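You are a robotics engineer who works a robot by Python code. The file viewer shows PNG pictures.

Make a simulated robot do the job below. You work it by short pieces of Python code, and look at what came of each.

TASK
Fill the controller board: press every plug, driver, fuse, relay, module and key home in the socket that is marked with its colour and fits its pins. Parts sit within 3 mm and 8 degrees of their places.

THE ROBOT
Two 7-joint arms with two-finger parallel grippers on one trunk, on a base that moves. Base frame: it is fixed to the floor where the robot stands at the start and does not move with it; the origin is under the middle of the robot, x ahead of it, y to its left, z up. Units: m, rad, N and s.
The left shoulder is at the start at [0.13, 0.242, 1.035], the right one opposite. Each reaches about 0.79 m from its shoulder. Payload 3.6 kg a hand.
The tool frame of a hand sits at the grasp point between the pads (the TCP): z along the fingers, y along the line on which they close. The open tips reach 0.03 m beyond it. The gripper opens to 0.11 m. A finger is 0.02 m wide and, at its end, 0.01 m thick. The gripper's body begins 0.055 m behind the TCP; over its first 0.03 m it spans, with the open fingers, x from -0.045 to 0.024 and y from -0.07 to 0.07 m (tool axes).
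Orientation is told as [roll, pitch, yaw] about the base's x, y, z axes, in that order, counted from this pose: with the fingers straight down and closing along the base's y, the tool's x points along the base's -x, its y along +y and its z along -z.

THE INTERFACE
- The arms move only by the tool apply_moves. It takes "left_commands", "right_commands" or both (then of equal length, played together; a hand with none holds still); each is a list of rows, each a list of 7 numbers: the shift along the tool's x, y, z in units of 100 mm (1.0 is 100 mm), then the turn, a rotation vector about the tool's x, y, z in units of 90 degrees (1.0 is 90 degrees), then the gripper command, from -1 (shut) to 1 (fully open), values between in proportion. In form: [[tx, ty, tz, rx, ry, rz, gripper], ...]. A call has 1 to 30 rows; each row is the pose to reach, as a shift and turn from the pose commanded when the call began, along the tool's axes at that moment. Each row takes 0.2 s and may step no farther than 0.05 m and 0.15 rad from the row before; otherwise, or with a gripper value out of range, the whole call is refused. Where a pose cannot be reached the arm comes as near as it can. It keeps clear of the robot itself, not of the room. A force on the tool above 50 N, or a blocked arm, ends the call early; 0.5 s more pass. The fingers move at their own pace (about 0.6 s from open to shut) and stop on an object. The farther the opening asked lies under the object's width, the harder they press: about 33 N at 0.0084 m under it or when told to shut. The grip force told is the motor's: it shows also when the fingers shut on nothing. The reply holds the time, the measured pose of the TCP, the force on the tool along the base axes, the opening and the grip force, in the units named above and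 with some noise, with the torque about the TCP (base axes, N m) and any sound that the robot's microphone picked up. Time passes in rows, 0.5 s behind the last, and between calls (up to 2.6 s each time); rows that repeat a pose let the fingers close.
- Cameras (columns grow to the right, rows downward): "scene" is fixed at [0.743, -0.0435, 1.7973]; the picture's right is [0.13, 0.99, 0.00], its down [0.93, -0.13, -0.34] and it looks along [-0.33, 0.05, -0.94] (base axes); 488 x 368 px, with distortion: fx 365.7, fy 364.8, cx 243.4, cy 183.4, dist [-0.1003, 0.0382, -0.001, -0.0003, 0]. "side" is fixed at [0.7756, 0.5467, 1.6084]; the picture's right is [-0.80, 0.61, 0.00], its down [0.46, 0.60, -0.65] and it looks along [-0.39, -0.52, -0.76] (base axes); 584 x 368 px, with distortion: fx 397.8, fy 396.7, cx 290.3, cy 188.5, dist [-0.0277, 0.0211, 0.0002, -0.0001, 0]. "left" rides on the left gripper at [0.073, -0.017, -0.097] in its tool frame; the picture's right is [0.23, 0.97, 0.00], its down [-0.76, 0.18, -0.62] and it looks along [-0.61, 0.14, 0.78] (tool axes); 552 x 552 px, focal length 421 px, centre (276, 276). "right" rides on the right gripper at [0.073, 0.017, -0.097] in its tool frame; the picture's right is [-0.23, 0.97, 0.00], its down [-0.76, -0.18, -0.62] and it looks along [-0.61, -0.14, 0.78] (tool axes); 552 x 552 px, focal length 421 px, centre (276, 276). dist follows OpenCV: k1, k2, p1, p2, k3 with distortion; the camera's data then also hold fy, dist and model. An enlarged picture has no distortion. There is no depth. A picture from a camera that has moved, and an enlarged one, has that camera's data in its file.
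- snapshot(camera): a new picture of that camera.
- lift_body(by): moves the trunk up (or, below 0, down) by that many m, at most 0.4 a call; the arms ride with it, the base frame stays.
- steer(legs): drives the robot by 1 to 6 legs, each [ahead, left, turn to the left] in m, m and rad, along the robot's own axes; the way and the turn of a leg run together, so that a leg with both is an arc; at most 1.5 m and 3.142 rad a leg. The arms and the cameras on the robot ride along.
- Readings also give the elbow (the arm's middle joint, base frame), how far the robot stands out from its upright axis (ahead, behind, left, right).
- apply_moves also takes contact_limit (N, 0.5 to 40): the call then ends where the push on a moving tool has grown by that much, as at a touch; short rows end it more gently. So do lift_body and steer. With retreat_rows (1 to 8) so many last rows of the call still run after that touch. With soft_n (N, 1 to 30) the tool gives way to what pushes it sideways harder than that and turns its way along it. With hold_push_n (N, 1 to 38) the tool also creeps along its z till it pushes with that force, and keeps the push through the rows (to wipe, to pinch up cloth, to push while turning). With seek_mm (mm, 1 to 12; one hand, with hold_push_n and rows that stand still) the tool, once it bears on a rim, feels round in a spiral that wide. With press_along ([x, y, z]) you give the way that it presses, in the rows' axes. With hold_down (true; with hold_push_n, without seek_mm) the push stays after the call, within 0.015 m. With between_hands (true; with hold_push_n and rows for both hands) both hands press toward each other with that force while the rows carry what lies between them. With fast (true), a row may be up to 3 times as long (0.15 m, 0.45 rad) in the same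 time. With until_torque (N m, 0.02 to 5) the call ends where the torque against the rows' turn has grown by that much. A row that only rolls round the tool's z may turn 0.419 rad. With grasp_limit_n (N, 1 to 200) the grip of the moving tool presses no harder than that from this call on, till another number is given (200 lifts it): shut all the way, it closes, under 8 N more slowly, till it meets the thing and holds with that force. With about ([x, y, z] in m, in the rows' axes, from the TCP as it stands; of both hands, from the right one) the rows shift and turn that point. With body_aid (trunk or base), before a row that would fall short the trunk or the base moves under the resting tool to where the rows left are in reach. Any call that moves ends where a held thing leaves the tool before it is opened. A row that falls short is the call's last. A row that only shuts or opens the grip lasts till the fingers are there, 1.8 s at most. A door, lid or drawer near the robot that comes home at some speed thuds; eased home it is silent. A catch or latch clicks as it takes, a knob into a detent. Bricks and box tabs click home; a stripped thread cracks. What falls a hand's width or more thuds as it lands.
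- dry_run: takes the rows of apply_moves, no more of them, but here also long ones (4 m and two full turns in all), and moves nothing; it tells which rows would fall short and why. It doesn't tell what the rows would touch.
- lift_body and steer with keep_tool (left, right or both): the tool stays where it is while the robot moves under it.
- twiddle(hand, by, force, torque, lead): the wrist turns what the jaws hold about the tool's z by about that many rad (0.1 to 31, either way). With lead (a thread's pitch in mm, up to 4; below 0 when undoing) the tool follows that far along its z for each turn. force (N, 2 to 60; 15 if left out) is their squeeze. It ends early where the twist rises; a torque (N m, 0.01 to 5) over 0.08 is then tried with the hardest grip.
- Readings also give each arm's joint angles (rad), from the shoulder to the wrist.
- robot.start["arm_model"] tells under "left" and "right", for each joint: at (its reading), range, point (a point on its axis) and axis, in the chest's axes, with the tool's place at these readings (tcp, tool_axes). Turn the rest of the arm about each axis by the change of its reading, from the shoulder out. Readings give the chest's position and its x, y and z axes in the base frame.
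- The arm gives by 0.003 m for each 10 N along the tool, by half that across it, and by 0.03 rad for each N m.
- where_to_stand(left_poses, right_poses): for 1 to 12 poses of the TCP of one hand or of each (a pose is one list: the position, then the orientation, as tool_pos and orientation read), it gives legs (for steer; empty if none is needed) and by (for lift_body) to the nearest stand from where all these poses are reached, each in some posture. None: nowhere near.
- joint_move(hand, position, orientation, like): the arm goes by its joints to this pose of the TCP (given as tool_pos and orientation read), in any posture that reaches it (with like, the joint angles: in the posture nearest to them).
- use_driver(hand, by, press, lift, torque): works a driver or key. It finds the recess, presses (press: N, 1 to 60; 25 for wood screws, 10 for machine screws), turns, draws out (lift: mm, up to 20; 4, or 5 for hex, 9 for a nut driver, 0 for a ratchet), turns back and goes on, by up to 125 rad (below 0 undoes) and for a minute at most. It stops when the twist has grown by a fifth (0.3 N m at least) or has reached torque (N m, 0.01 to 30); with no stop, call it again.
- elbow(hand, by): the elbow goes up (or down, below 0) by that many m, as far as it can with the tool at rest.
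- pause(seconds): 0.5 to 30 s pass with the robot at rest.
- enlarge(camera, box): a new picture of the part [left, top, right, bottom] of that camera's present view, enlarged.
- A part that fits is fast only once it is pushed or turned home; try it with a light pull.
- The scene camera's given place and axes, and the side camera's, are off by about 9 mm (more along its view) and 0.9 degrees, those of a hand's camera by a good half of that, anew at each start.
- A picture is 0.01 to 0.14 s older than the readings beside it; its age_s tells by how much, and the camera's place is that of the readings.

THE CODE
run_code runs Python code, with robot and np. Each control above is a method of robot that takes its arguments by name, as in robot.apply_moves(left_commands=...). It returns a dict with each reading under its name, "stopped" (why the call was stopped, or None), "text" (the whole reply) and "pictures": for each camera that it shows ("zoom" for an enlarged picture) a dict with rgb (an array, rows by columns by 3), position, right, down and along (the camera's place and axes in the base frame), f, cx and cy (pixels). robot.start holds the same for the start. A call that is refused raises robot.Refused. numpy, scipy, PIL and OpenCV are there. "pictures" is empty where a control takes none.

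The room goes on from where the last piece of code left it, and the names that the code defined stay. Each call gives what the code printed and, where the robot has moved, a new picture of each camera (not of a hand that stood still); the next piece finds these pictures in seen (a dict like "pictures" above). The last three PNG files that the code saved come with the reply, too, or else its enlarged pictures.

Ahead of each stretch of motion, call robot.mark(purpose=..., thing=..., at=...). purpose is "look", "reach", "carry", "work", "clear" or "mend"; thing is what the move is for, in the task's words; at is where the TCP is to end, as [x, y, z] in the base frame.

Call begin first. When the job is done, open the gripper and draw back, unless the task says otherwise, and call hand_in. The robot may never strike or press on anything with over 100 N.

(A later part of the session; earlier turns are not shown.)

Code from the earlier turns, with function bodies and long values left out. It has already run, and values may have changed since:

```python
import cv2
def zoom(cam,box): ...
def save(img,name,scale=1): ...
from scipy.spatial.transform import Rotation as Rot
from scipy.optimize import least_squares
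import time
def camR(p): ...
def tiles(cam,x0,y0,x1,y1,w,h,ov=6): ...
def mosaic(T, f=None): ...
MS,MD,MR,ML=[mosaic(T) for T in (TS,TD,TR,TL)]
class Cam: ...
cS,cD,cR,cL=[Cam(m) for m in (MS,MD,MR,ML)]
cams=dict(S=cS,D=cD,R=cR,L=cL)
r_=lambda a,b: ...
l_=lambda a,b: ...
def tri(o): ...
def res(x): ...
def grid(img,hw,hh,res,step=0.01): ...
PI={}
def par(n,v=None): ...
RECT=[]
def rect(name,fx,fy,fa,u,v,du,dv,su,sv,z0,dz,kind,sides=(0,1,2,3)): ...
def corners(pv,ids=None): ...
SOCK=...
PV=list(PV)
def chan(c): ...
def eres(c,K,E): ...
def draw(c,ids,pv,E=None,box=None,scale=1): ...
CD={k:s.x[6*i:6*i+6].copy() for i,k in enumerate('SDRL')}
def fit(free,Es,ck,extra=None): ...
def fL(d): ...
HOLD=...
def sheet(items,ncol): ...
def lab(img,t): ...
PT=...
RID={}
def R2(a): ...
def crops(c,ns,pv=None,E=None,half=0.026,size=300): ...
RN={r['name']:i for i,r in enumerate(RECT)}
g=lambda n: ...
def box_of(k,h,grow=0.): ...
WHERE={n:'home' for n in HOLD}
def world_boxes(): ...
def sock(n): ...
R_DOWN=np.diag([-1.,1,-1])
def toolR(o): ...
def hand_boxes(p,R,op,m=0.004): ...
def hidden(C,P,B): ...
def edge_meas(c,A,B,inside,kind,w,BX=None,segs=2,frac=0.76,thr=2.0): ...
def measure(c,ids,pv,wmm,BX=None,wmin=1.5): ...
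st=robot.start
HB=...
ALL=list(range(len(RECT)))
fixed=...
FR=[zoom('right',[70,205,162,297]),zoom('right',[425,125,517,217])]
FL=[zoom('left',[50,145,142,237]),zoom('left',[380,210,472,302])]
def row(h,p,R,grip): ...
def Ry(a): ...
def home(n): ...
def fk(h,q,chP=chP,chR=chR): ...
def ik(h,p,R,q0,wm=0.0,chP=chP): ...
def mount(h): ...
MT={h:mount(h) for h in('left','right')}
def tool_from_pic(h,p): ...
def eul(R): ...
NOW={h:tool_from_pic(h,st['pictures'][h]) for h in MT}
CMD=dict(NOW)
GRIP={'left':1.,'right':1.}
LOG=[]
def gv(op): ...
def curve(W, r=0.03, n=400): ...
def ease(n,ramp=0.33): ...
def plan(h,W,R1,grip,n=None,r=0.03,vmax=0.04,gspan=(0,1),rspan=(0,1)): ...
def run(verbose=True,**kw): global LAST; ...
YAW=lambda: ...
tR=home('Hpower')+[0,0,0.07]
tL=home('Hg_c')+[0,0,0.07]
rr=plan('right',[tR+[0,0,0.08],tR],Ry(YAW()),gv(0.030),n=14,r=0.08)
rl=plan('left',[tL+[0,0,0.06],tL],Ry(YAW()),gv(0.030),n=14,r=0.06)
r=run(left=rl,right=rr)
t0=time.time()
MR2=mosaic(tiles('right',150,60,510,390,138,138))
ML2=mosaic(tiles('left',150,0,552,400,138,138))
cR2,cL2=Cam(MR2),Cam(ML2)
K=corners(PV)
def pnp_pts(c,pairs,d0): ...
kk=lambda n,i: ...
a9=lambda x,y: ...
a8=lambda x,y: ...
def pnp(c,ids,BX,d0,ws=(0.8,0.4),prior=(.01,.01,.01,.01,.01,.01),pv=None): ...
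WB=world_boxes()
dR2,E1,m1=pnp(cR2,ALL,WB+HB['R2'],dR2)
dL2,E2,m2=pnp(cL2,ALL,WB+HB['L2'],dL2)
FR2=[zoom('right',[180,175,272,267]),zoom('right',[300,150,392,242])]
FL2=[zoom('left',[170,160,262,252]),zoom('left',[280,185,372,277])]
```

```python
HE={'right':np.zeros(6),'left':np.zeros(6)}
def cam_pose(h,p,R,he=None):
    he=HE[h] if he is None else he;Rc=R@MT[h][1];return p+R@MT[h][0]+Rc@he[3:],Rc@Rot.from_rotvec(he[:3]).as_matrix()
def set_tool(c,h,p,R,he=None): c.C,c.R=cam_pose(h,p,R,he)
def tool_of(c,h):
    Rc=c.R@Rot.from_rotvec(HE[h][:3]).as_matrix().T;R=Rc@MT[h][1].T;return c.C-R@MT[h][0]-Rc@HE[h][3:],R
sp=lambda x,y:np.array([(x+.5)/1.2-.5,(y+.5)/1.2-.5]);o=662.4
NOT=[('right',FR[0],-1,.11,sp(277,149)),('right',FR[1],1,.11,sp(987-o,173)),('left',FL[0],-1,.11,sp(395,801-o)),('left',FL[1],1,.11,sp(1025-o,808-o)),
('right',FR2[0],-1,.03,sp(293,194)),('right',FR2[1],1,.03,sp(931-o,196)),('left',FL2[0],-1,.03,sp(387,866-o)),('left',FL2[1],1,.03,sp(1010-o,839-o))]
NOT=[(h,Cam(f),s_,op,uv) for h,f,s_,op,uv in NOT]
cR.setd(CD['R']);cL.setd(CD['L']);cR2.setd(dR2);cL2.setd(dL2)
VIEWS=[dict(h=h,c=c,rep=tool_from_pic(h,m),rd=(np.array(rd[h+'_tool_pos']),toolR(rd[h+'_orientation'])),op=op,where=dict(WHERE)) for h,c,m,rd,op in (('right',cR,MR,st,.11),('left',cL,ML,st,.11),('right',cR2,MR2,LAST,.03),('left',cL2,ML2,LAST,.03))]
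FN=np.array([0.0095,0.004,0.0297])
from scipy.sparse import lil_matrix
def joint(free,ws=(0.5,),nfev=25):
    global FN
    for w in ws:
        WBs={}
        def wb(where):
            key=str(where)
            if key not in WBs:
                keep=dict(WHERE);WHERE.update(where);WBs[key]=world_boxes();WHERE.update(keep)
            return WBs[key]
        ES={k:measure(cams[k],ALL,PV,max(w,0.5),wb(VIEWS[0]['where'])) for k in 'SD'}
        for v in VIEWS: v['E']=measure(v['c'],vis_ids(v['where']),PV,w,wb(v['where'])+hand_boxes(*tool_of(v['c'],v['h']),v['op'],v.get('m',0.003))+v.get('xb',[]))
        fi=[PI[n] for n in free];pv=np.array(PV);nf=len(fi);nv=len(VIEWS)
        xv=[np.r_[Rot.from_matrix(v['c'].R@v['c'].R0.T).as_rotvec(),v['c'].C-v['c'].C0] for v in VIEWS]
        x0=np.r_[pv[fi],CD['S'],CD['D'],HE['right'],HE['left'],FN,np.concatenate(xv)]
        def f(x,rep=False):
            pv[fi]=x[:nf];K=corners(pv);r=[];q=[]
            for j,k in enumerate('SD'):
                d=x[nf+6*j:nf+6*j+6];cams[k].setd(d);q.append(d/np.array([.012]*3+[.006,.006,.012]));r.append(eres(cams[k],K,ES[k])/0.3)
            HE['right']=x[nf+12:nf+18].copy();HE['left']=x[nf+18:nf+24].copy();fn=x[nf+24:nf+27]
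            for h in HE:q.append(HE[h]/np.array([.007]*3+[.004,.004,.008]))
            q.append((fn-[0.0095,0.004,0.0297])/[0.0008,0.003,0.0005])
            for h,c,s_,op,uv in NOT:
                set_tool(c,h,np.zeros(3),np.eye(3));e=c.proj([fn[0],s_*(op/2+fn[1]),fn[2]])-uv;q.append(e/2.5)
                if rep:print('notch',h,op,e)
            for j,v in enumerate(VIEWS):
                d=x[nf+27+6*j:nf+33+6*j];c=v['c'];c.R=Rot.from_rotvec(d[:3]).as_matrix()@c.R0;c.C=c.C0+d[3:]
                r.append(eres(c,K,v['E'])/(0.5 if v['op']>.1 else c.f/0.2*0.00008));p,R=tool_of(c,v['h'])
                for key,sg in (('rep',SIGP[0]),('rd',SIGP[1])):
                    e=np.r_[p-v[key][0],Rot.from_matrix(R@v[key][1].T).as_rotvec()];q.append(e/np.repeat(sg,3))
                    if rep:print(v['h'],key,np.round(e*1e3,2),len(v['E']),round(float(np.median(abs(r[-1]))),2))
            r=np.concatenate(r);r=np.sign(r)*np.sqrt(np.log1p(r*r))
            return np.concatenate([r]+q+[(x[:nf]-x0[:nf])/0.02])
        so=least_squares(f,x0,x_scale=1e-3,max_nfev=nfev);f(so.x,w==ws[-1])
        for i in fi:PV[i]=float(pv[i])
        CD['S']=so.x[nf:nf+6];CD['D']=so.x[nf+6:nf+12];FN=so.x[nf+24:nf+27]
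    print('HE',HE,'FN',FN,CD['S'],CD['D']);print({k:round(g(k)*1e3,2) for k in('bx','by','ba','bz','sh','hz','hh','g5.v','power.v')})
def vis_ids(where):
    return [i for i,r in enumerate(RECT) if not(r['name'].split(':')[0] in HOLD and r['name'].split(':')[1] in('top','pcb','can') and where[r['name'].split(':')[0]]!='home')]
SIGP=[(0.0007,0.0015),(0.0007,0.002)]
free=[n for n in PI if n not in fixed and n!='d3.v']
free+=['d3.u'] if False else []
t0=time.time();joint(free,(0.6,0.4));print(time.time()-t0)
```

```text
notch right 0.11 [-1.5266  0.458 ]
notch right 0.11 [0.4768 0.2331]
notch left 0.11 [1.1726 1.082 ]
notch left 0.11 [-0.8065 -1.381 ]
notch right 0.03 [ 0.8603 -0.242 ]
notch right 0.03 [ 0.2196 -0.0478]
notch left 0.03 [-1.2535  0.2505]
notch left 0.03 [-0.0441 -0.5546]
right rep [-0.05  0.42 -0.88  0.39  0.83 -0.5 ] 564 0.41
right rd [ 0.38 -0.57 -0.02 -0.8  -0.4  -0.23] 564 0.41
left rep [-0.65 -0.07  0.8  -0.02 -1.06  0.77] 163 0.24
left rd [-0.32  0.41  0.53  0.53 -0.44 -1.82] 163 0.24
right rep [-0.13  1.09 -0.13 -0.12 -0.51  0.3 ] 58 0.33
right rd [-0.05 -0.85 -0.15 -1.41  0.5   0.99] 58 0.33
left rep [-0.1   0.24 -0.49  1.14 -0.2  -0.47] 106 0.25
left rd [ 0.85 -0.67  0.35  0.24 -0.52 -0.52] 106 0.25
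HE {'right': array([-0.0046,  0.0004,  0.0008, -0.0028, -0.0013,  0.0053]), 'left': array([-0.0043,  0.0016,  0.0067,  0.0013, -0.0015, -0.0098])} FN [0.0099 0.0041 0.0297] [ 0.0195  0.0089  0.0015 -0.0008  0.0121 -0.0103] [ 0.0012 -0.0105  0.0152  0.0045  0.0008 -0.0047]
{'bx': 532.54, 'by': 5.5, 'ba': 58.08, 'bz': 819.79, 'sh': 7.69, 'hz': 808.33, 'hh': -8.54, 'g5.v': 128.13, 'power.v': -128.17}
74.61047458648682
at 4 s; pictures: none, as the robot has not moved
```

```python
def edge_pts(c,K,ids,BX,n=7):
    P=[];N=[];S=[]
    for i in ids:
        k=K[i]
        if ((k-c.C)@c.R[:,2]).min()<0.03: continue
        uv=c.proj(k);H,W=c.rgb.shape[:2]
        if uv[:,0].max()<0 or uv[:,1].max()<0 or uv[:,0].min()>W or uv[:,1].min()>H: continue
        for sd in RECT[i]['sides']:
            a,b=k[sd],k[(sd+1)%4];m=max(2,int(np.linalg.norm(b-a)/0.003));p=a+np.linspace(.15,.85,m)[:,None]*(b-a)
            t=uv[(sd+1)%4]-uv[sd];t/=np.linalg.norm(t);nn=np.array([-t[1],t[0]])
            if nn@(uv.mean(0)-uv[sd])>0:nn=-nn
            ok=~hidden(c.C,p,BX);P+=list(p[ok]);N+=[nn]*ok.sum();S+=[dict(any=0,bright=-1,dark=1)[RECT[i]['kind']]]*ok.sum()
    return np.array(P),np.array(N),np.array(S)
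def coarse(c,ids,BX,rng_=0.0025,pv=None):
    K=corners(PV if pv is None else pv);P,N,S=edge_pts(c,K,ids,BX)
    gi=cv2.GaussianBlur(np.sqrt(chan(c)+10),(0,0),1.5);gx=cv2.Sobel(gi,-1,1,0)/8;gy=cv2.Sobel(gi,-1,0,1)/8;H,W=gi.shape[:2]
    def sc(d):
        uv=np.round(c.proj(P-d)).astype(int);ok=(uv[:,0]>4)&(uv[:,1]>4)&(uv[:,0]<W-5)&(uv[:,1]<H-5);u,v=uv[ok].T
        e=gx[v,u]*N[ok,:1]+gy[v,u]*N[ok,1:];m=np.where(S[ok]==0,np.linalg.norm(e,axis=1)/1.73,np.maximum(e.mean(1)*S[ok],0));return np.minimum(m,0.25).sum()
    best=np.zeros(3)
    for rg,stp,zr in ((rng_,0.00025,(-0.001,-0.0005,0,0.0005,0.001)),(0.0004,0.0001,(-0.0004,-0.0002,0,0.0002,0.0004))):
        ray=(P.mean(0)-c.C);ray/=abs(ray[2])
        gs=[best+[x,y,0]+ray*z for x in np.arange(-rg,rg+1e-9,stp) for y in np.arange(-rg,rg+1e-9,stp) for z in zr];best=max(gs,key=sc)
    return best
HELD={'left':None,'right':None};INH={};VIS={}
def part_boxes(t,T):
    p,R=T;B=[(p+R@[0,0,g(t+'.bh')/2-0.003],R,np.array([g(t+'.bu')/2,g(t+'.bv')/2,g(t+'.bh')/2+0.003])+0.001)]
    if t in('driver','cpu','radio'): B.append((p+R@[0,0,g(t+'.ch')/2-0.003],R,np.array([g(t+'.cu')/2,g(t+'.cv')/2+0.001,g(t+'.ch')/2+0.003])+0.001))
    return B
def look(h,keep=False,box=None):
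    box=box or ((125,0,485,360) if h=='right' else (90,0,450,360))
    M=mosaic(tiles(h,*box,184,184,8));c=Cam(M);rep=tool_from_pic(h,M);rd=(np.array(LAST[h+'_tool_pos']),toolR(LAST[h+'_orientation']));op=LAST[h+'_opening']
    p0=(rep[0]+rd[0])/2;R0=Rot.from_rotvec(0.35*Rot.from_matrix(rd[1]@rep[1].T).as_rotvec()).as_matrix()@rep[1]
    set_tool(c,h,p0,R0);xb=[]
    def bx(p,R,m):
        xb[:]=part_boxes(HOLD[HELD[h]][0],(p+R@INH[h][0],R@INH[h][1])) if HELD[h] else []
        return WB+hand_boxes(p,R,op,m)+xb
    WB=world_boxes();ids=vis_ids(WHERE);K=corners(PV)
    x=np.r_[coarse(c,ids,bx(p0,R0,0.002)),0,0,0]
    T=lambda x:(p0+x[:3],Rot.from_rotvec(x[3:]).as_matrix()@R0)
    for w in (0.6,0.35):
        set_tool(c,h,*T(x));E=measure(c,ids,PV,w,bx(*T(x),0.002));sc=c.f/0.17*0.00008
        def f(x):
            set_tool(c,h,*T(x));r=eres(c,K,E)/sc;return np.r_[np.sign(r)*np.sqrt(np.log1p(r*r))*0.6,x/np.array([.0008]*3+[.0012]*3)]
        x=least_squares(f,x,x_scale=1e-3).x;f(x)
    e=abs(eres(c,K,E))/sc*0.08;VIS[h]=T(x)
    print(h,'vis',np.round(VIS[h][0]*1e3,2),np.round(eul(VIS[h][1])*1e3,1),'vis-odo',np.round(x*1e3,2),'vis-cmd',np.round((VIS[h][0]-CMD[h][0])*1e3,2),'n',len(E),'med',round(float(np.median(e)),3),'in',round(float((e<0.15).mean()),2))
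    v=dict(h=h,c=c,rep=rep,rd=rd,op=op,where=dict(WHERE),xb=list(xb),E=E,BX=bx(*T(x),0.001),T=VIS[h],t=LAST['t'])
    if keep:VIEWS.append(v)
    return v
def fit_home(v,n):
    c=v['c'];ids=[i for i in RID[n] if RECT[i]['name'].split(':')[1] in('top','pcb','can')]
    if not ids: return
    fi=[PI[n+k] for k in('.x','.y','.a')];pv=np.array(PV);x0=pv[fi].copy();x=x0.copy()
    for w in (0.7,0.4):
        E=measure(c,ids,pv,w,v['BX'])
        def f(x): pv[fi]=x;return np.r_[eres(c,corners(pv),E)/(c.f/0.17*0.0001),(x-x0)/[.001,.001,.02]]
        x=least_squares(f,x,loss='cauchy',x_scale=1e-3).x;f(x)
    for i in fi:PV[i]=float(pv[i])
    print(n,'moved',np.round((x-x0)*1e3,2),'n',len(E),'yaw-board mrad',round((x[2]-g('ba'))*1e3,1),'off holder',np.round((x[:2]-[g(n+'.hx'),g(n+'.hy')])*1e3,2) if n[0]=='H' else '')
    v['E']=np.vstack([v['E'],E])
def show(v,name='a.png',s=0.9): save(draw(v['c'],vis_ids(v['where']),PV,v['E']),name,s)
t0=time.time()
vR=look('right');fit_home(vR,'Hpower');show(vR,'a.png');vL=look('left');fit_home(vL,'Hg_c');show(vL,'b.png');print(time.time()-t0)
for v in VIEWS[2:]: print(np.round(tool_of(v['c'],v['h'])[0]*1e3,2))
print({n:round(PV[i]*1e3,2) for n,i in PI.items() if n.split('.')[0] in PT and n.split('.')[1] not in('u','v','pu','pv')})
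```

```text
right vis [ 451.88 -223.56  883.37] [   -1.8     1.1 -1516.4] vis-odo [-0.06  0.11 -0.12 -0.15  0.13  0.16] vis-cmd [-2.2   0.19 -1.41] n 45 med 0.023 in 1.0
Hpower moved [ 0.01 -0.02  2.95] n 8 yaw-board mrad 6.1 off holder [-0.04  0.04]
left vis [428.06 232.58 885.37] [   -1.6     3.4 -1508.6] vis-odo [ 0.39 -0.16 -0.06  0.05 -0.21 -0.53] vis-cmd [-0.39 -0.44  0.59] n 54 med 0.015 in 0.89
Hg_c moved [-0.35 -0.03 -0.96] n 11 yaw-board mrad 7.8 off holder [ 0.1  -0.01]
11.667229890823364
[ 451.85 -223.55  883.35]
[428.05 232.53 885.35]
{'relay.tu': 18.78, 'relay.tv': 25.42, 'relay.s0du': 0.0, 'relay.s0dv': -5.22, 'relay.s0su': 1.78, 'relay.s0sv': 6.89, 'relay.s1du': 0.0, 'relay.s1dv': 5.76, 'relay.s1su': 8.8, 'relay.s1sv': 1.99, 'key.tu': 20.75, 'key.tv': 21.13, 'key.s0du': 0.0, 'key.s0dv': 0.0, 'key.s0su': 6.25, 'key.s0sv': 6.9, 'radio.tu': 24.84, 'radio.tv': 30.88, 'radio.s0du': -8.12, 'radio.s0dv': 0.0, 'radio.s0su': 2.04, 'radio.s0sv': 24.11, 'radio.s1du': 7.91, 'radio.s1dv': 4.96, 'radio.s1su': 2.04, 'radio.s1sv': 14.07, 'cpu.tu': 24.91, 'cpu.tv': 42.37, 'cpu.s0du': -8.04, 'cpu.s0dv': 0.0, 'cpu.s0su': 1.92, 'cpu.s0sv': 24.18, 'cpu.s1du': 7.87, 'cpu.s1dv': 5.0, 'cpu.s1su': 1.95, 'cpu.s1sv': 14.06, 'fuse.tu': 12.74, 'fuse.tv': 21.82, 'fuse.s0du': 0.0, 'fuse.s0dv': -4.67, 'fuse.s0su': 1.82, 'fuse.s0sv': 5.87, 'fuse.s1du': 0.0, 'fuse.s1dv': 4.7, 'fuse.s1su': 1.8, 'fuse.s1sv': 5.97, 'driver.tu': 23.2, 'driver.tv': 18.37, 'driver.s0du': 4.02, 'driver.s0dv': -5.88, 'driver.s0su': 10.83, 'driver.s0sv': 2.16, 'driver.s1du': 0.0, 'driver.s1dv': 5.74, 'driver.s1su': 18.82, 'driver.s1sv': 2.15, 'plug.tu': 15.78, 'plug.tv': 25.59, 'plug.s0du': -2.63, 'plug.s0dv': 0.0, 'plug.s0su': 3.27, 'plug.s0sv': 19.81, 'plug.s1du': 3.78, 'plug.s1dv': 0.0, 'plug.s1su': 2.74, 'plug.s1sv':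 6.98, 'power.tu': 15.8, 'power.tv': 20.5, 'power.s0du': -2.85, 'power.s0dv': 0.0, 'power.s0su': 2.93, 'power.s0sv': 14.73, 'power.s1du': 3.76, 'power.s1dv': 0.0, 'power.s1su': 2.72, 'power.s1sv': 7.02, 'power.hu': 19.95, 'power.hv': 21.88, 'power.bu': 12.93, 'power.bv': 17.11, 'power.bh': 15.75, 'plug.hu': 19.97, 'plug.hv': 26.83, 'plug.bu': 13.28, 'plug.bv': 22.48, 'plug.bh': 16.13, 'fuse.hu': 19.9, 'fuse.hv': 22.97, 'fuse.bu': 5.17, 'fuse.bv': 18.69, 'fuse.bh': 12.57, 'relay.hu': 19.89, 'relay.hv': 22.28, 'relay.bu': 15.23, 'relay.bv': 21.48, 'relay.bh': 21.8, 'key.hu': 21.84, 'key.hv': 20.01, 'key.bu': 18.0, 'key.bv': 18.0, 'key.bh': 15.0, 'driver.hu': 24.34, 'driver.hv': 19.97, 'driver.bu': 16.0, 'driver.bv': 12.8, 'driver.bh': 16.15, 'radio.bu': 21.8, 'radio.bv': 28.44, 'radio.bh': 3.44, 'cpu.bu': 21.86, 'cpu.bv': 40.41, 'cpu.bh': 3.04, 'driver.cu': 20.39, 'driver.cv': 14.99, 'driver.ch': 4.08, 'radio.cu': 15.79, 'radio.cv': 17.47, 'radio.ch': 6.84, 'radio.cdv': 1.45, 'cpu.cu': 15.52, 'cpu.cv': 29.27, 'cpu.ch': 6.81, 'cpu.cdv': 2.29}
at 4 s; pictures: a.png, b.png
```

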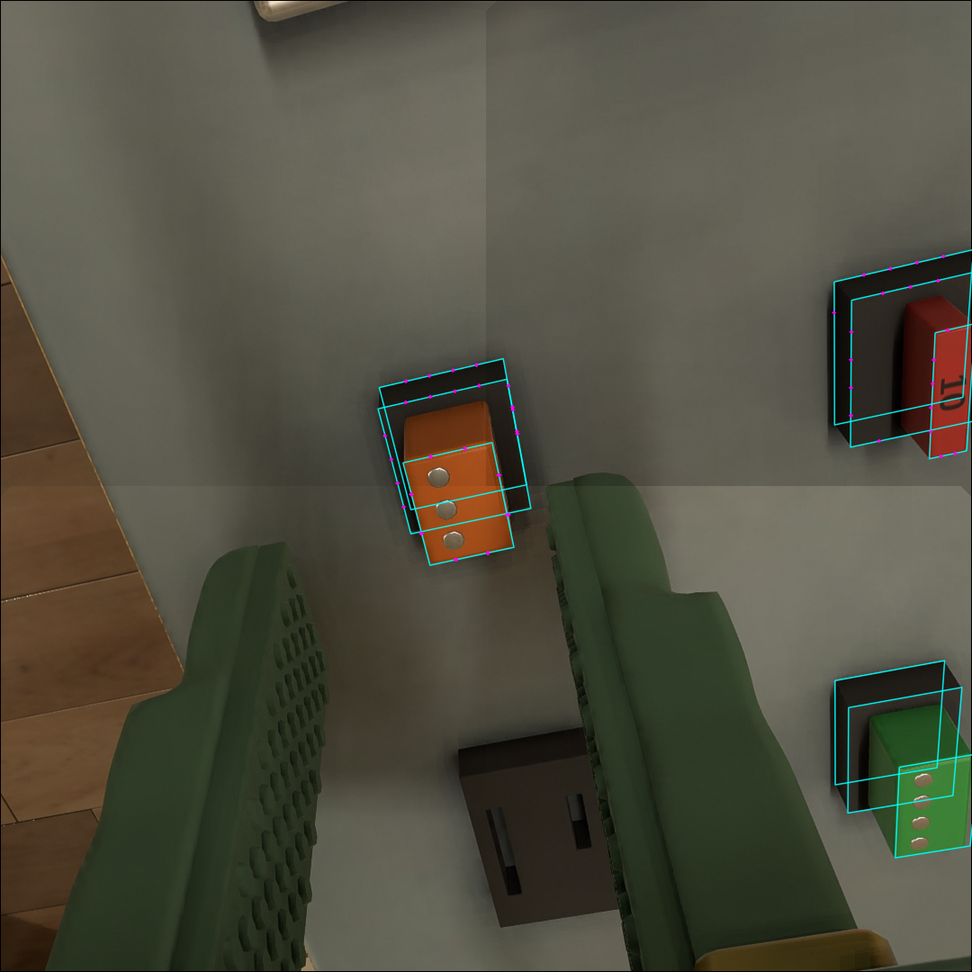

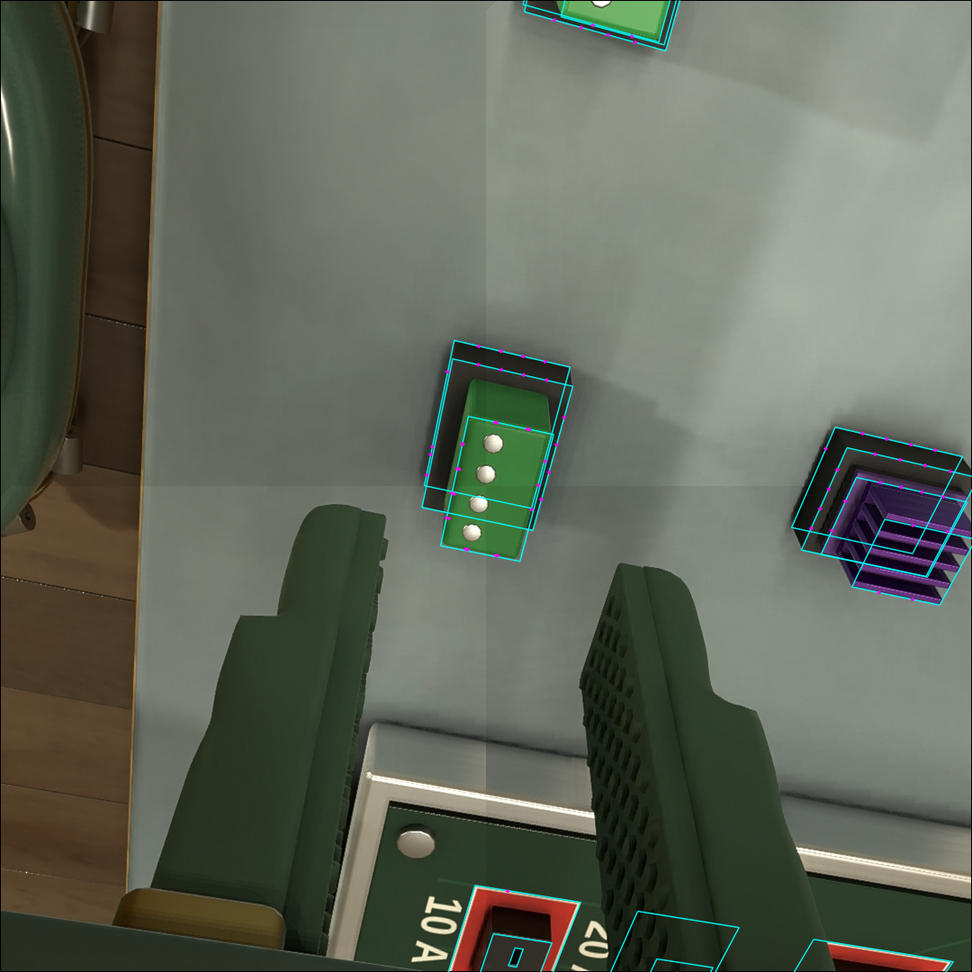

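```python
bo=np.array([g('bx'),g('by')]);Rb=R2(g('ba'))
for n in HOLD:
    print(n,np.round(Rb.T@(np.array([g(n+'.x'),g(n+'.y')])-bo)*1e3,2),round((g(n+'.a')-g('ba'))*1e3,1),np.round(Rb.T@(np.array([g(n+'.hx'),g(n+'.hy')])-bo)*1e3,2) if n[0]=='H' else '')
print({n:(round(g(n+'.u')*1e3,2),round(g(n+'.v')*1e3,2)) for n in SOCK})
save(sheet(crops(cS,HOLD),5),'a.png');save(sheet(crops(cD,HOLD),5),'b.png')
```

```text
Hpower [ -90.32 -229.46] 6.1 [ -90.29 -229.51]
Hg_a [ -19.61 -306.66] -0.8 [ -20.09 -307.1 ]
Hf10 [ -20.13 -229.99] 7.2 [ -20.12 -230.05]
Hrel_a [  49.82 -306.79] 21.0 [  50.11 -304.78]
Hp_a [  50.   -228.96] 1.7 [  50.01 -228.3 ]
Hrel_b [ 119.93 -306.74] 13.1 [ 120.19 -304.76]
Hkey [ 116.06 -225.17] -0.0 [ 120.17 -228.56]
Hf5 [ 160.12 -124.67] 3.9 [ 160.22 -124.77]
Hg_b [160.48 -41.4 ] -1.5 [160.17 -41.55]
Hf20 [160.11  45.53] 3.2 [160.14  45.57]
Hp_b [160.05 132.92] 0.7 [160.08 132.4 ]
Hg_c [-90.47 233.98] 7.8 [-90.57 233.99]
Hg_d [-90.13 308.98] 3.5 [-90.58 309.12]
Hp_c [-20.38 237.  ] 1.2 [-20.4  237.61]
Hf15 [-20.47 311.  ] 9.8 [-20.46 311.03]
Hr_a [ 49.76 238.11] -0.0 [ 49.75 237.58]
Hg_e [ 49.15 309.16] 10.8 [ 49.71 309.14]
Hr_b [119.88 238.11] -1.0 [119.92 237.59]
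Mradio [ 177.75 -224.8 ] -38.5 
Mcpu [-42.88 371.29] -105.7 
{'relay1': (-50.19, -128.09), 'key': (-50.15, -79.16), 'radio': (-50.22, -30.15), 'cpu': (-50.27, 19.83), 'f15': (-62.37, 77.99), 'f10': (-62.33, 125.99), 'f5': (-26.24, 78.01), 'f20': (-26.3, 126.06), 'relay2': (19.77, -128.06), 'd1': (19.75, -72.05), 'd2': (19.72, -22.05), 'd3': (19.75, 28.0), 'd4': (19.77, 78.03), 'd5': (19.75, 128.17), 'power': (71.73, -128.17), 'g1': (71.68, -72.01), 'g2': (71.68, -22.01), 'g3': (71.7, 28.0), 'g4': (71.69, 78.04), 'g5': (71.67, 128.13)}
at 4 s; pictures: a.png, b.png
```

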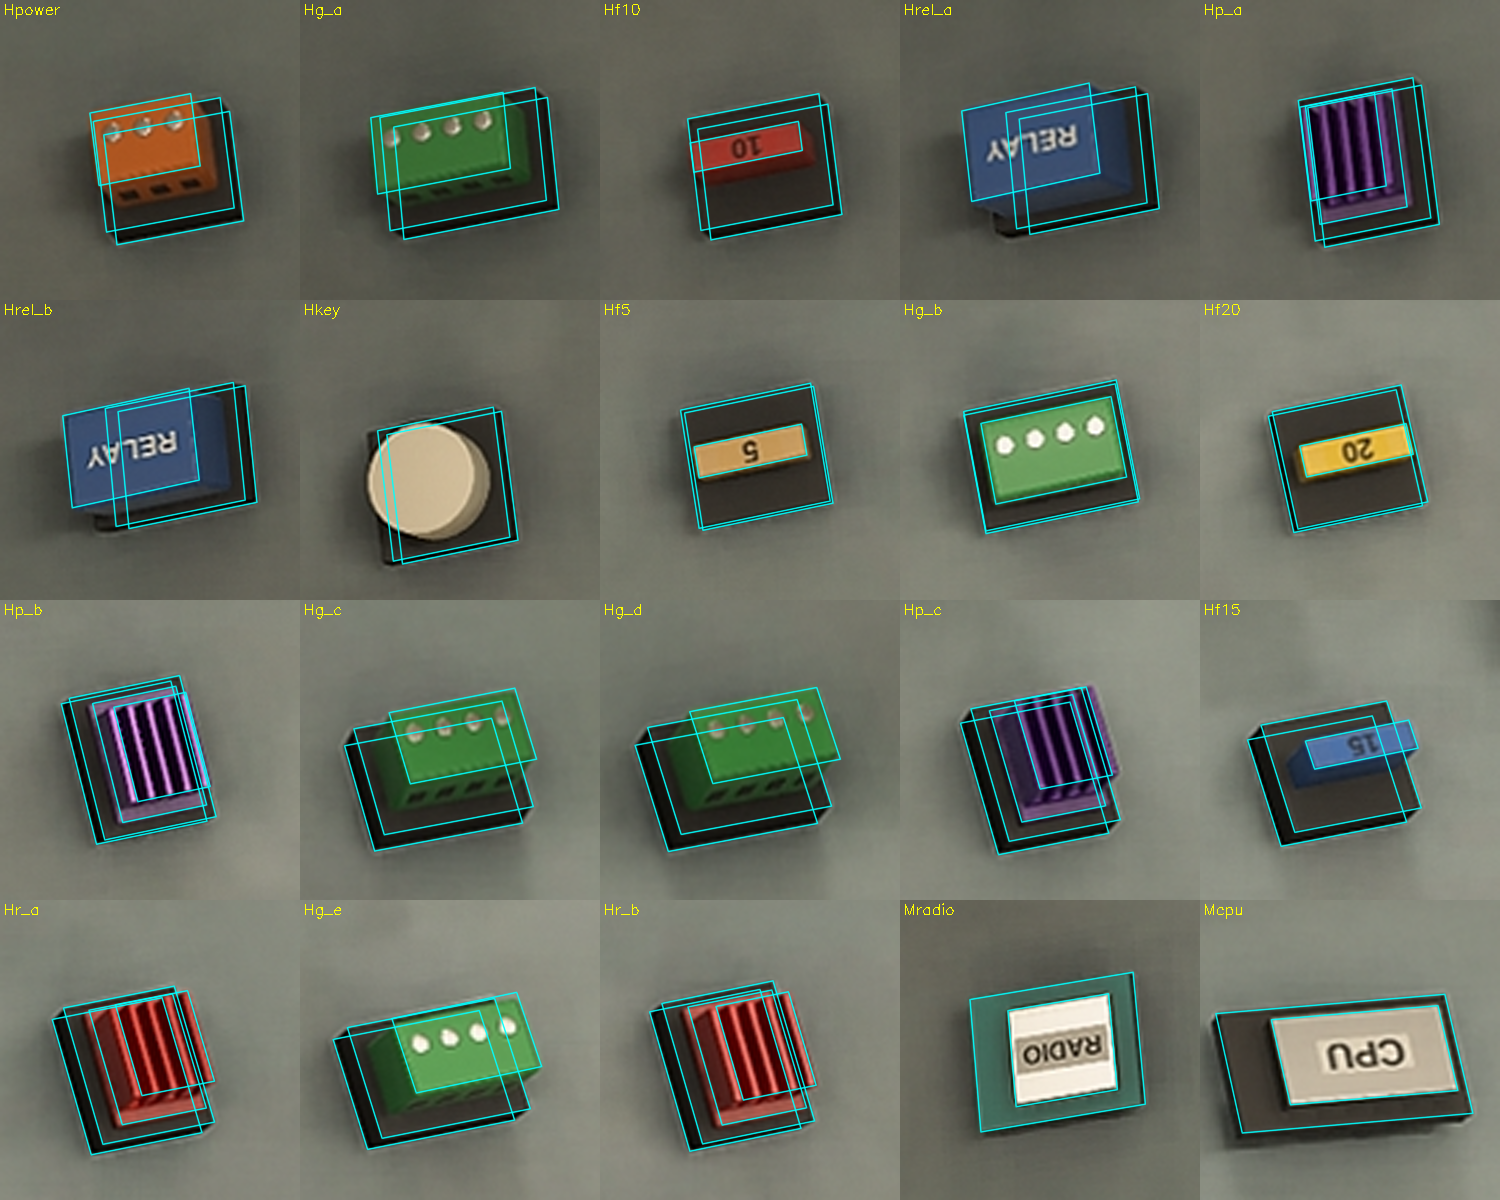

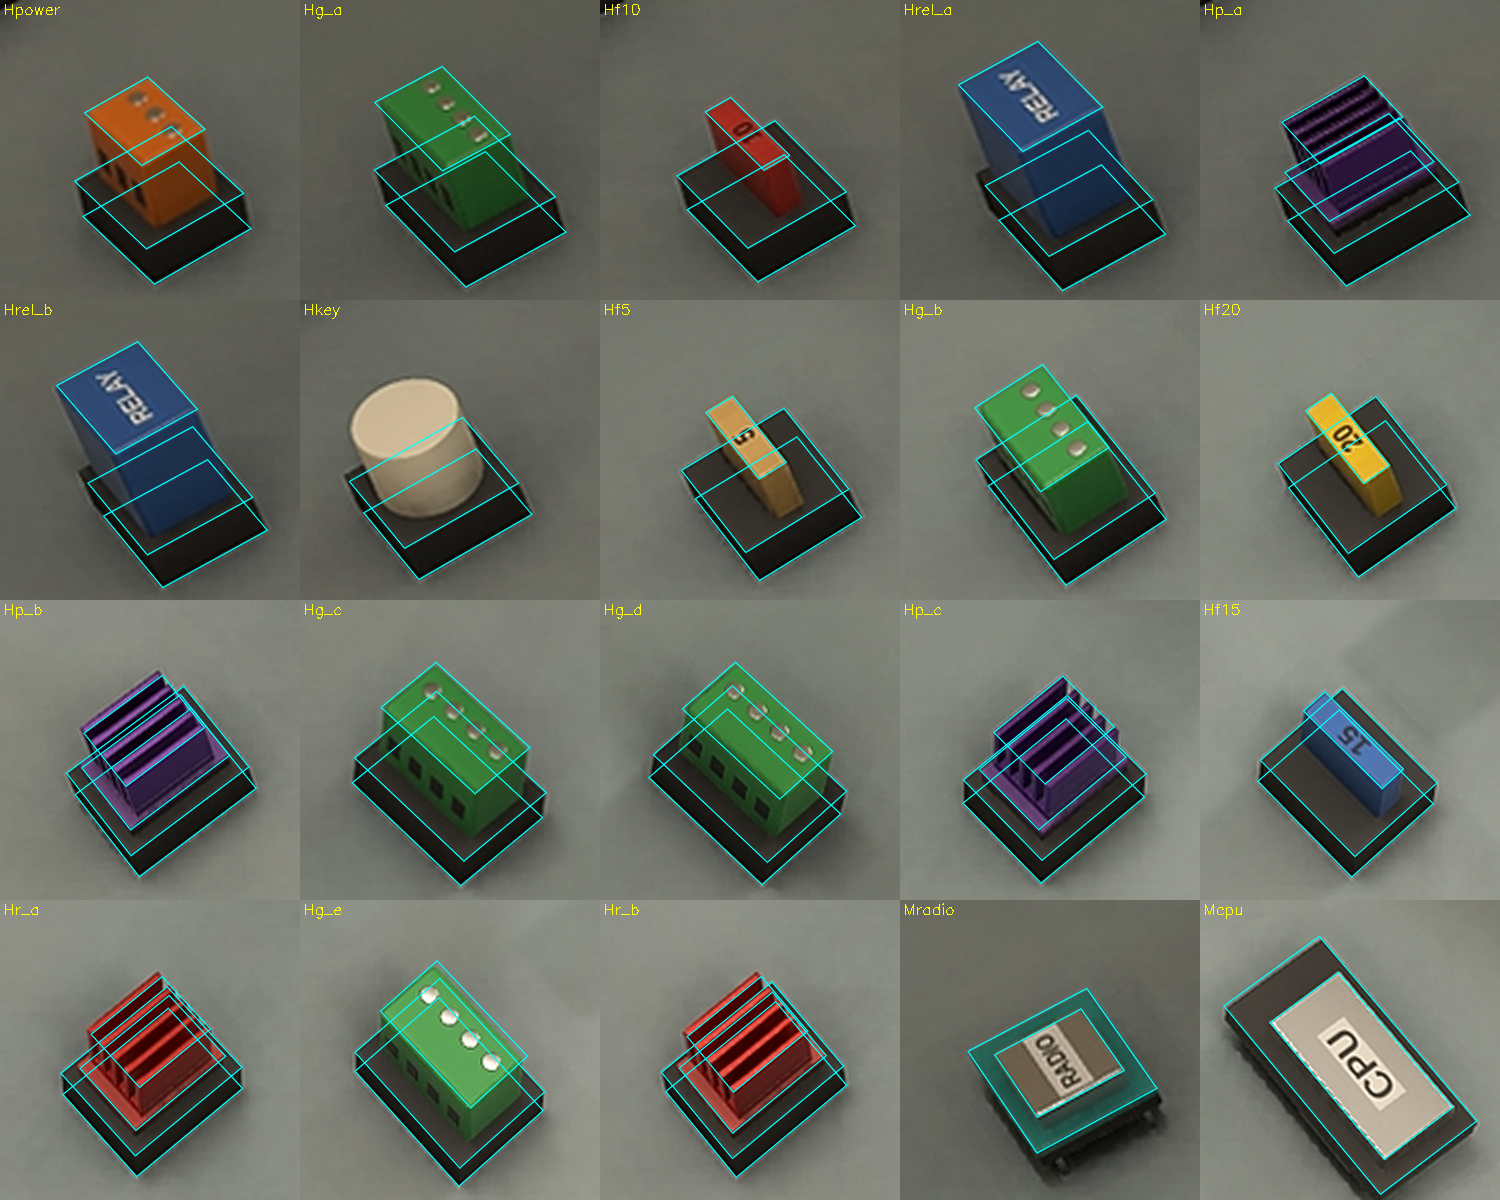

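```python
def setp(n,v):PV[PI[n]]=float(v)
setp('relay.hv',.0259);setp('key.hv',.0219);setp('driver.bv',.0139)
for n,uv in (('Hrel_a',(50.1,-306.6)),('Hrel_b',(120.15,-306.6)),('Hkey',(120.17,-229.5))):
    p=bo+Rb@np.array(uv)*1e-3;setp(n+'.hx',p[0]);setp(n+'.hy',p[1])
for n in HOLD:
    if n[0]=='H': setp(n+'.x',g(n+'.hx'));setp(n+'.y',g(n+'.hy'));setp(n+'.a',g('ba'))
def to_cmd(h,p,R):
    # commanded pose that should give the true pose (p,R)
    return CMD[h][0]+(p-VIS[h][0]),R@VIS[h][1].T@CMD[h][1]
TIP=0.030
def grasp(h,n,thing,gap=0.002,dz=0.):
    p=home(n)+[0,0,TIP+gap+dz];pc,Rc=to_cmd(h,p,Ry(g(n+'.a')-np.pi/2))
    rows=plan(h,[pc+[0,0,0.022],pc],Rc,GRIP[h],n=5,r=0.01,rspan=(0,0.5));rows.append(rows[-1][:6]+[-1.])
    robot.mark(purpose='reach',thing=thing,at=[float(x) for x in p]);return run(**{h:rows})
r=grasp('right','Hpower','orange plug')
vG=look('right');show(vG,'a.png');Z=zoom('right',[225,150,345,270]);save(Z['rgb'],'b.png',1.5)
```

```text
right t 5.8 now [ 0.4561 -0.23    0.8413] [ 0.     -0.0019 -1.5109] | now-cmd mm [-1.82 -0.91 -0.4 ] | read-now [ 1.6  1.5 -1.2] F [-1.8, 0.4, 0.1] T [0.01, 0.08, 0.0] op 0.0117 gf 32.8
stopped: None ["right joints allow a turn about the tool's z of: [4.538, -2.094]"]
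right vis [ 458.08 -229.03  841.24] [    0.3    -0.8 -1510. ] vis-odo [ 1.18  0.2   0.52  0.07 -0.26 -0.17] vis-cmd [ 0.16  0.02 -0.5 ] n 16 med 0.017 in 1.0
at 6 s; pictures: scene, right, side, a.png, b.png
```

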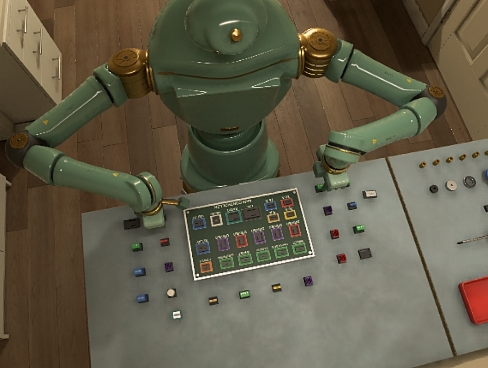

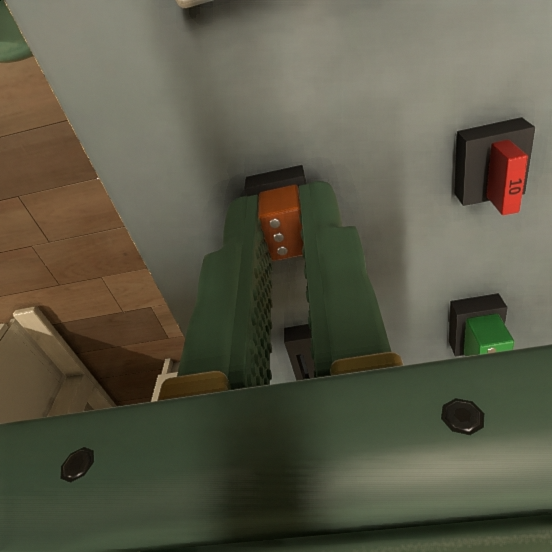

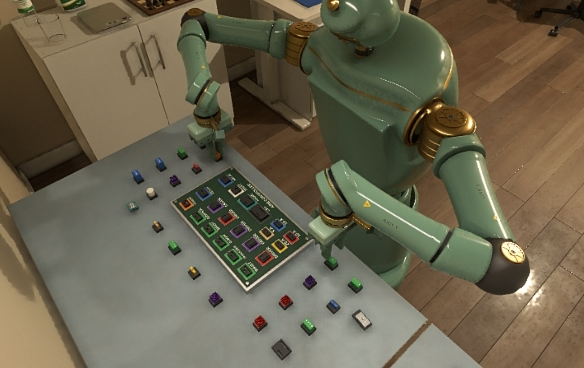

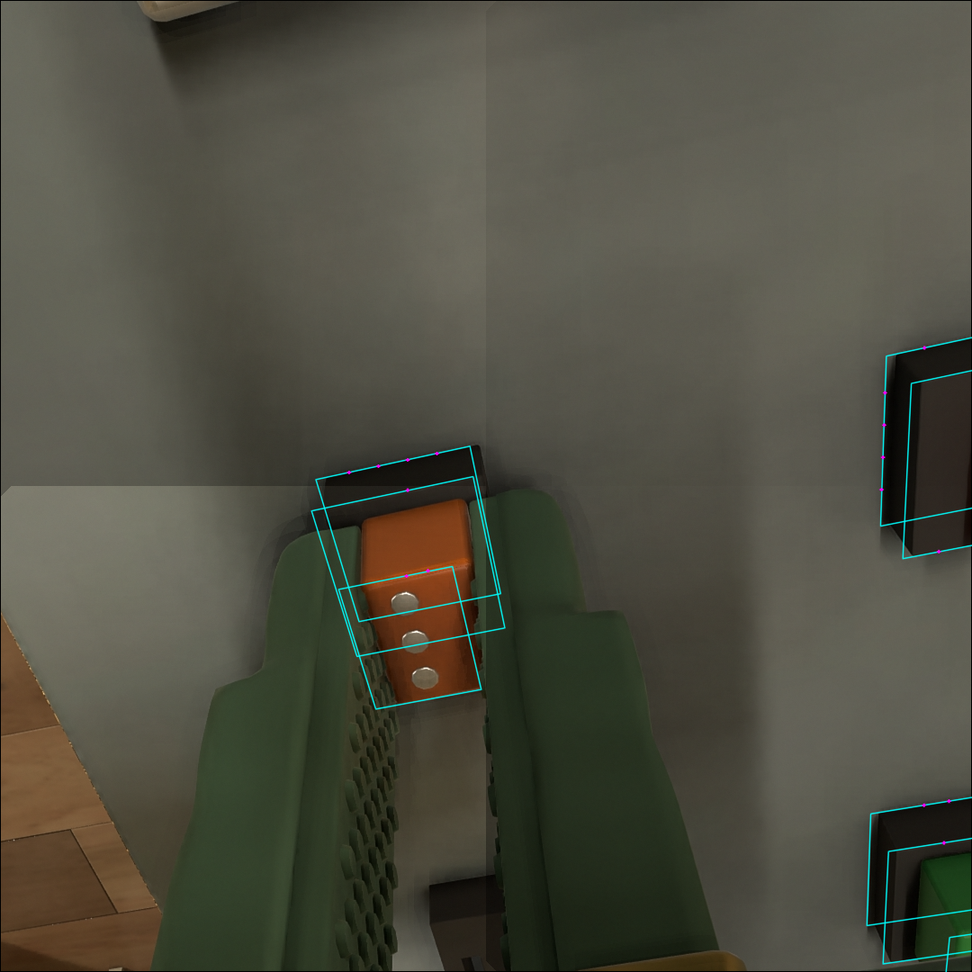

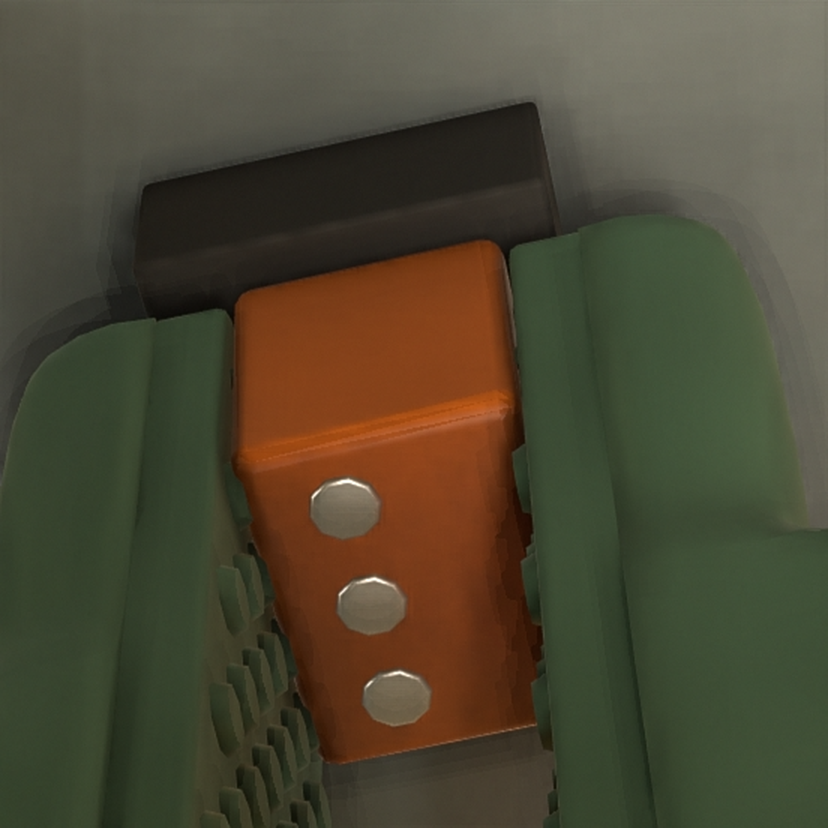

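```python
_look=look
def look(h,keep=False,box=(0,0,536,360)): return _look(h,keep,(8,0,544,360) if h=='right' else (0,0,536,360))
vG=look('right');show(vG,'a.png',0.7)
def part_pose_home(n): return home(n),Rot.from_euler('z',g(n+'.a')).as_matrix()
def take(h,n):
    p,R=VIS[h];q,Q=part_pose_home(n);t=R.T@(q-p);t[1]=0
    Rn=R_DOWN.T@Rot.from_euler('z',np.pi/2).as_matrix()
    INH[h]=(t,Rn);HELD[h]=n;WHERE[n]='hand';print('in hand',np.round(t*1e3,2))
def goal(h,s,up):
    Q=Rot.from_euler('z',g('ba')).as_matrix();R=Q@INH[h][1].T
    return sock(s)+[0,0,up]-R@INH[h][0],R
OFF={'right':np.array([-0.0012,0,-0.0008]),'left':np.array([-0.0004,-0.0004,0.0006])}  # usual true-minus-commanded
def carry(h,s,thing,zt=0.895,up=0.013,via=None):
    p,R=goal(h,s,up);pc=p-OFF[h];Rc=R@VIS[h][1].T@CMD[h][1];p0=CMD[h][0]
    W=[np.r_[p0[:2],zt]]+([np.r_[via,zt]] if via is not None else [])+[np.r_[pc[:2],zt],pc]
    rr=[(zt-p0[2]-0.03,0.03)]+([(0.05,0.05)] if via is not None else [])+[(0.03,max(zt-pc[2]-0.008,0.004))]
    rows=plan(h,W,Rc,-1.,r=rr,vmax=0.036,rspan=(0.2,0.9))
    robot.mark(purpose='carry',thing=thing,at=[float(x) for x in p]);return run(**{h:rows})
take('right','Hpower')
r=carry('right','power','orange plug',zt=0.89)
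vH=look('right',keep=True);show(vH,'b.png',0.9);Z=zoom('right',[215,130,355,270]);save(Z['rgb'],'c.png',1.5)
```

```text
right vis [ 456.98 -229.05  841.35] [    0.2    -0.4 -1510. ] vis-odo [ 0.08  0.18  0.63  0.46 -0.12 -0.11] vis-cmd [-0.94 -0.   -0.39] n 41 med 0.024 in 1.0
in hand [ 0.28  0.   33.02]
right t 8.3 now [ 0.6103 -0.1185  0.8749] [-0.0007  0.0003 -1.5098] | now-cmd mm [-2.51  0.11  0.6 ] | read-now [ 0.5  1.8 -1.7] F [0.3, -0.3, -0.3] T [-0.01, 0.02, 0.03] op 0.0117 gf 33.4
stopped: None ["right joints allow a turn about the tool's z of: [4.538, -1.745]"]
right vis [ 611.86 -117.35  874.56] [   -0.6     1.  -1510.2] vis-odo [ 1.31  0.23  0.51  0.45  0.11 -0.97] vis-cmd [-0.94  1.22  0.27] n 169 med 0.073 in 0.71
at 8 s; pictures: scene, right, side, a.png, b.png, c.png
```

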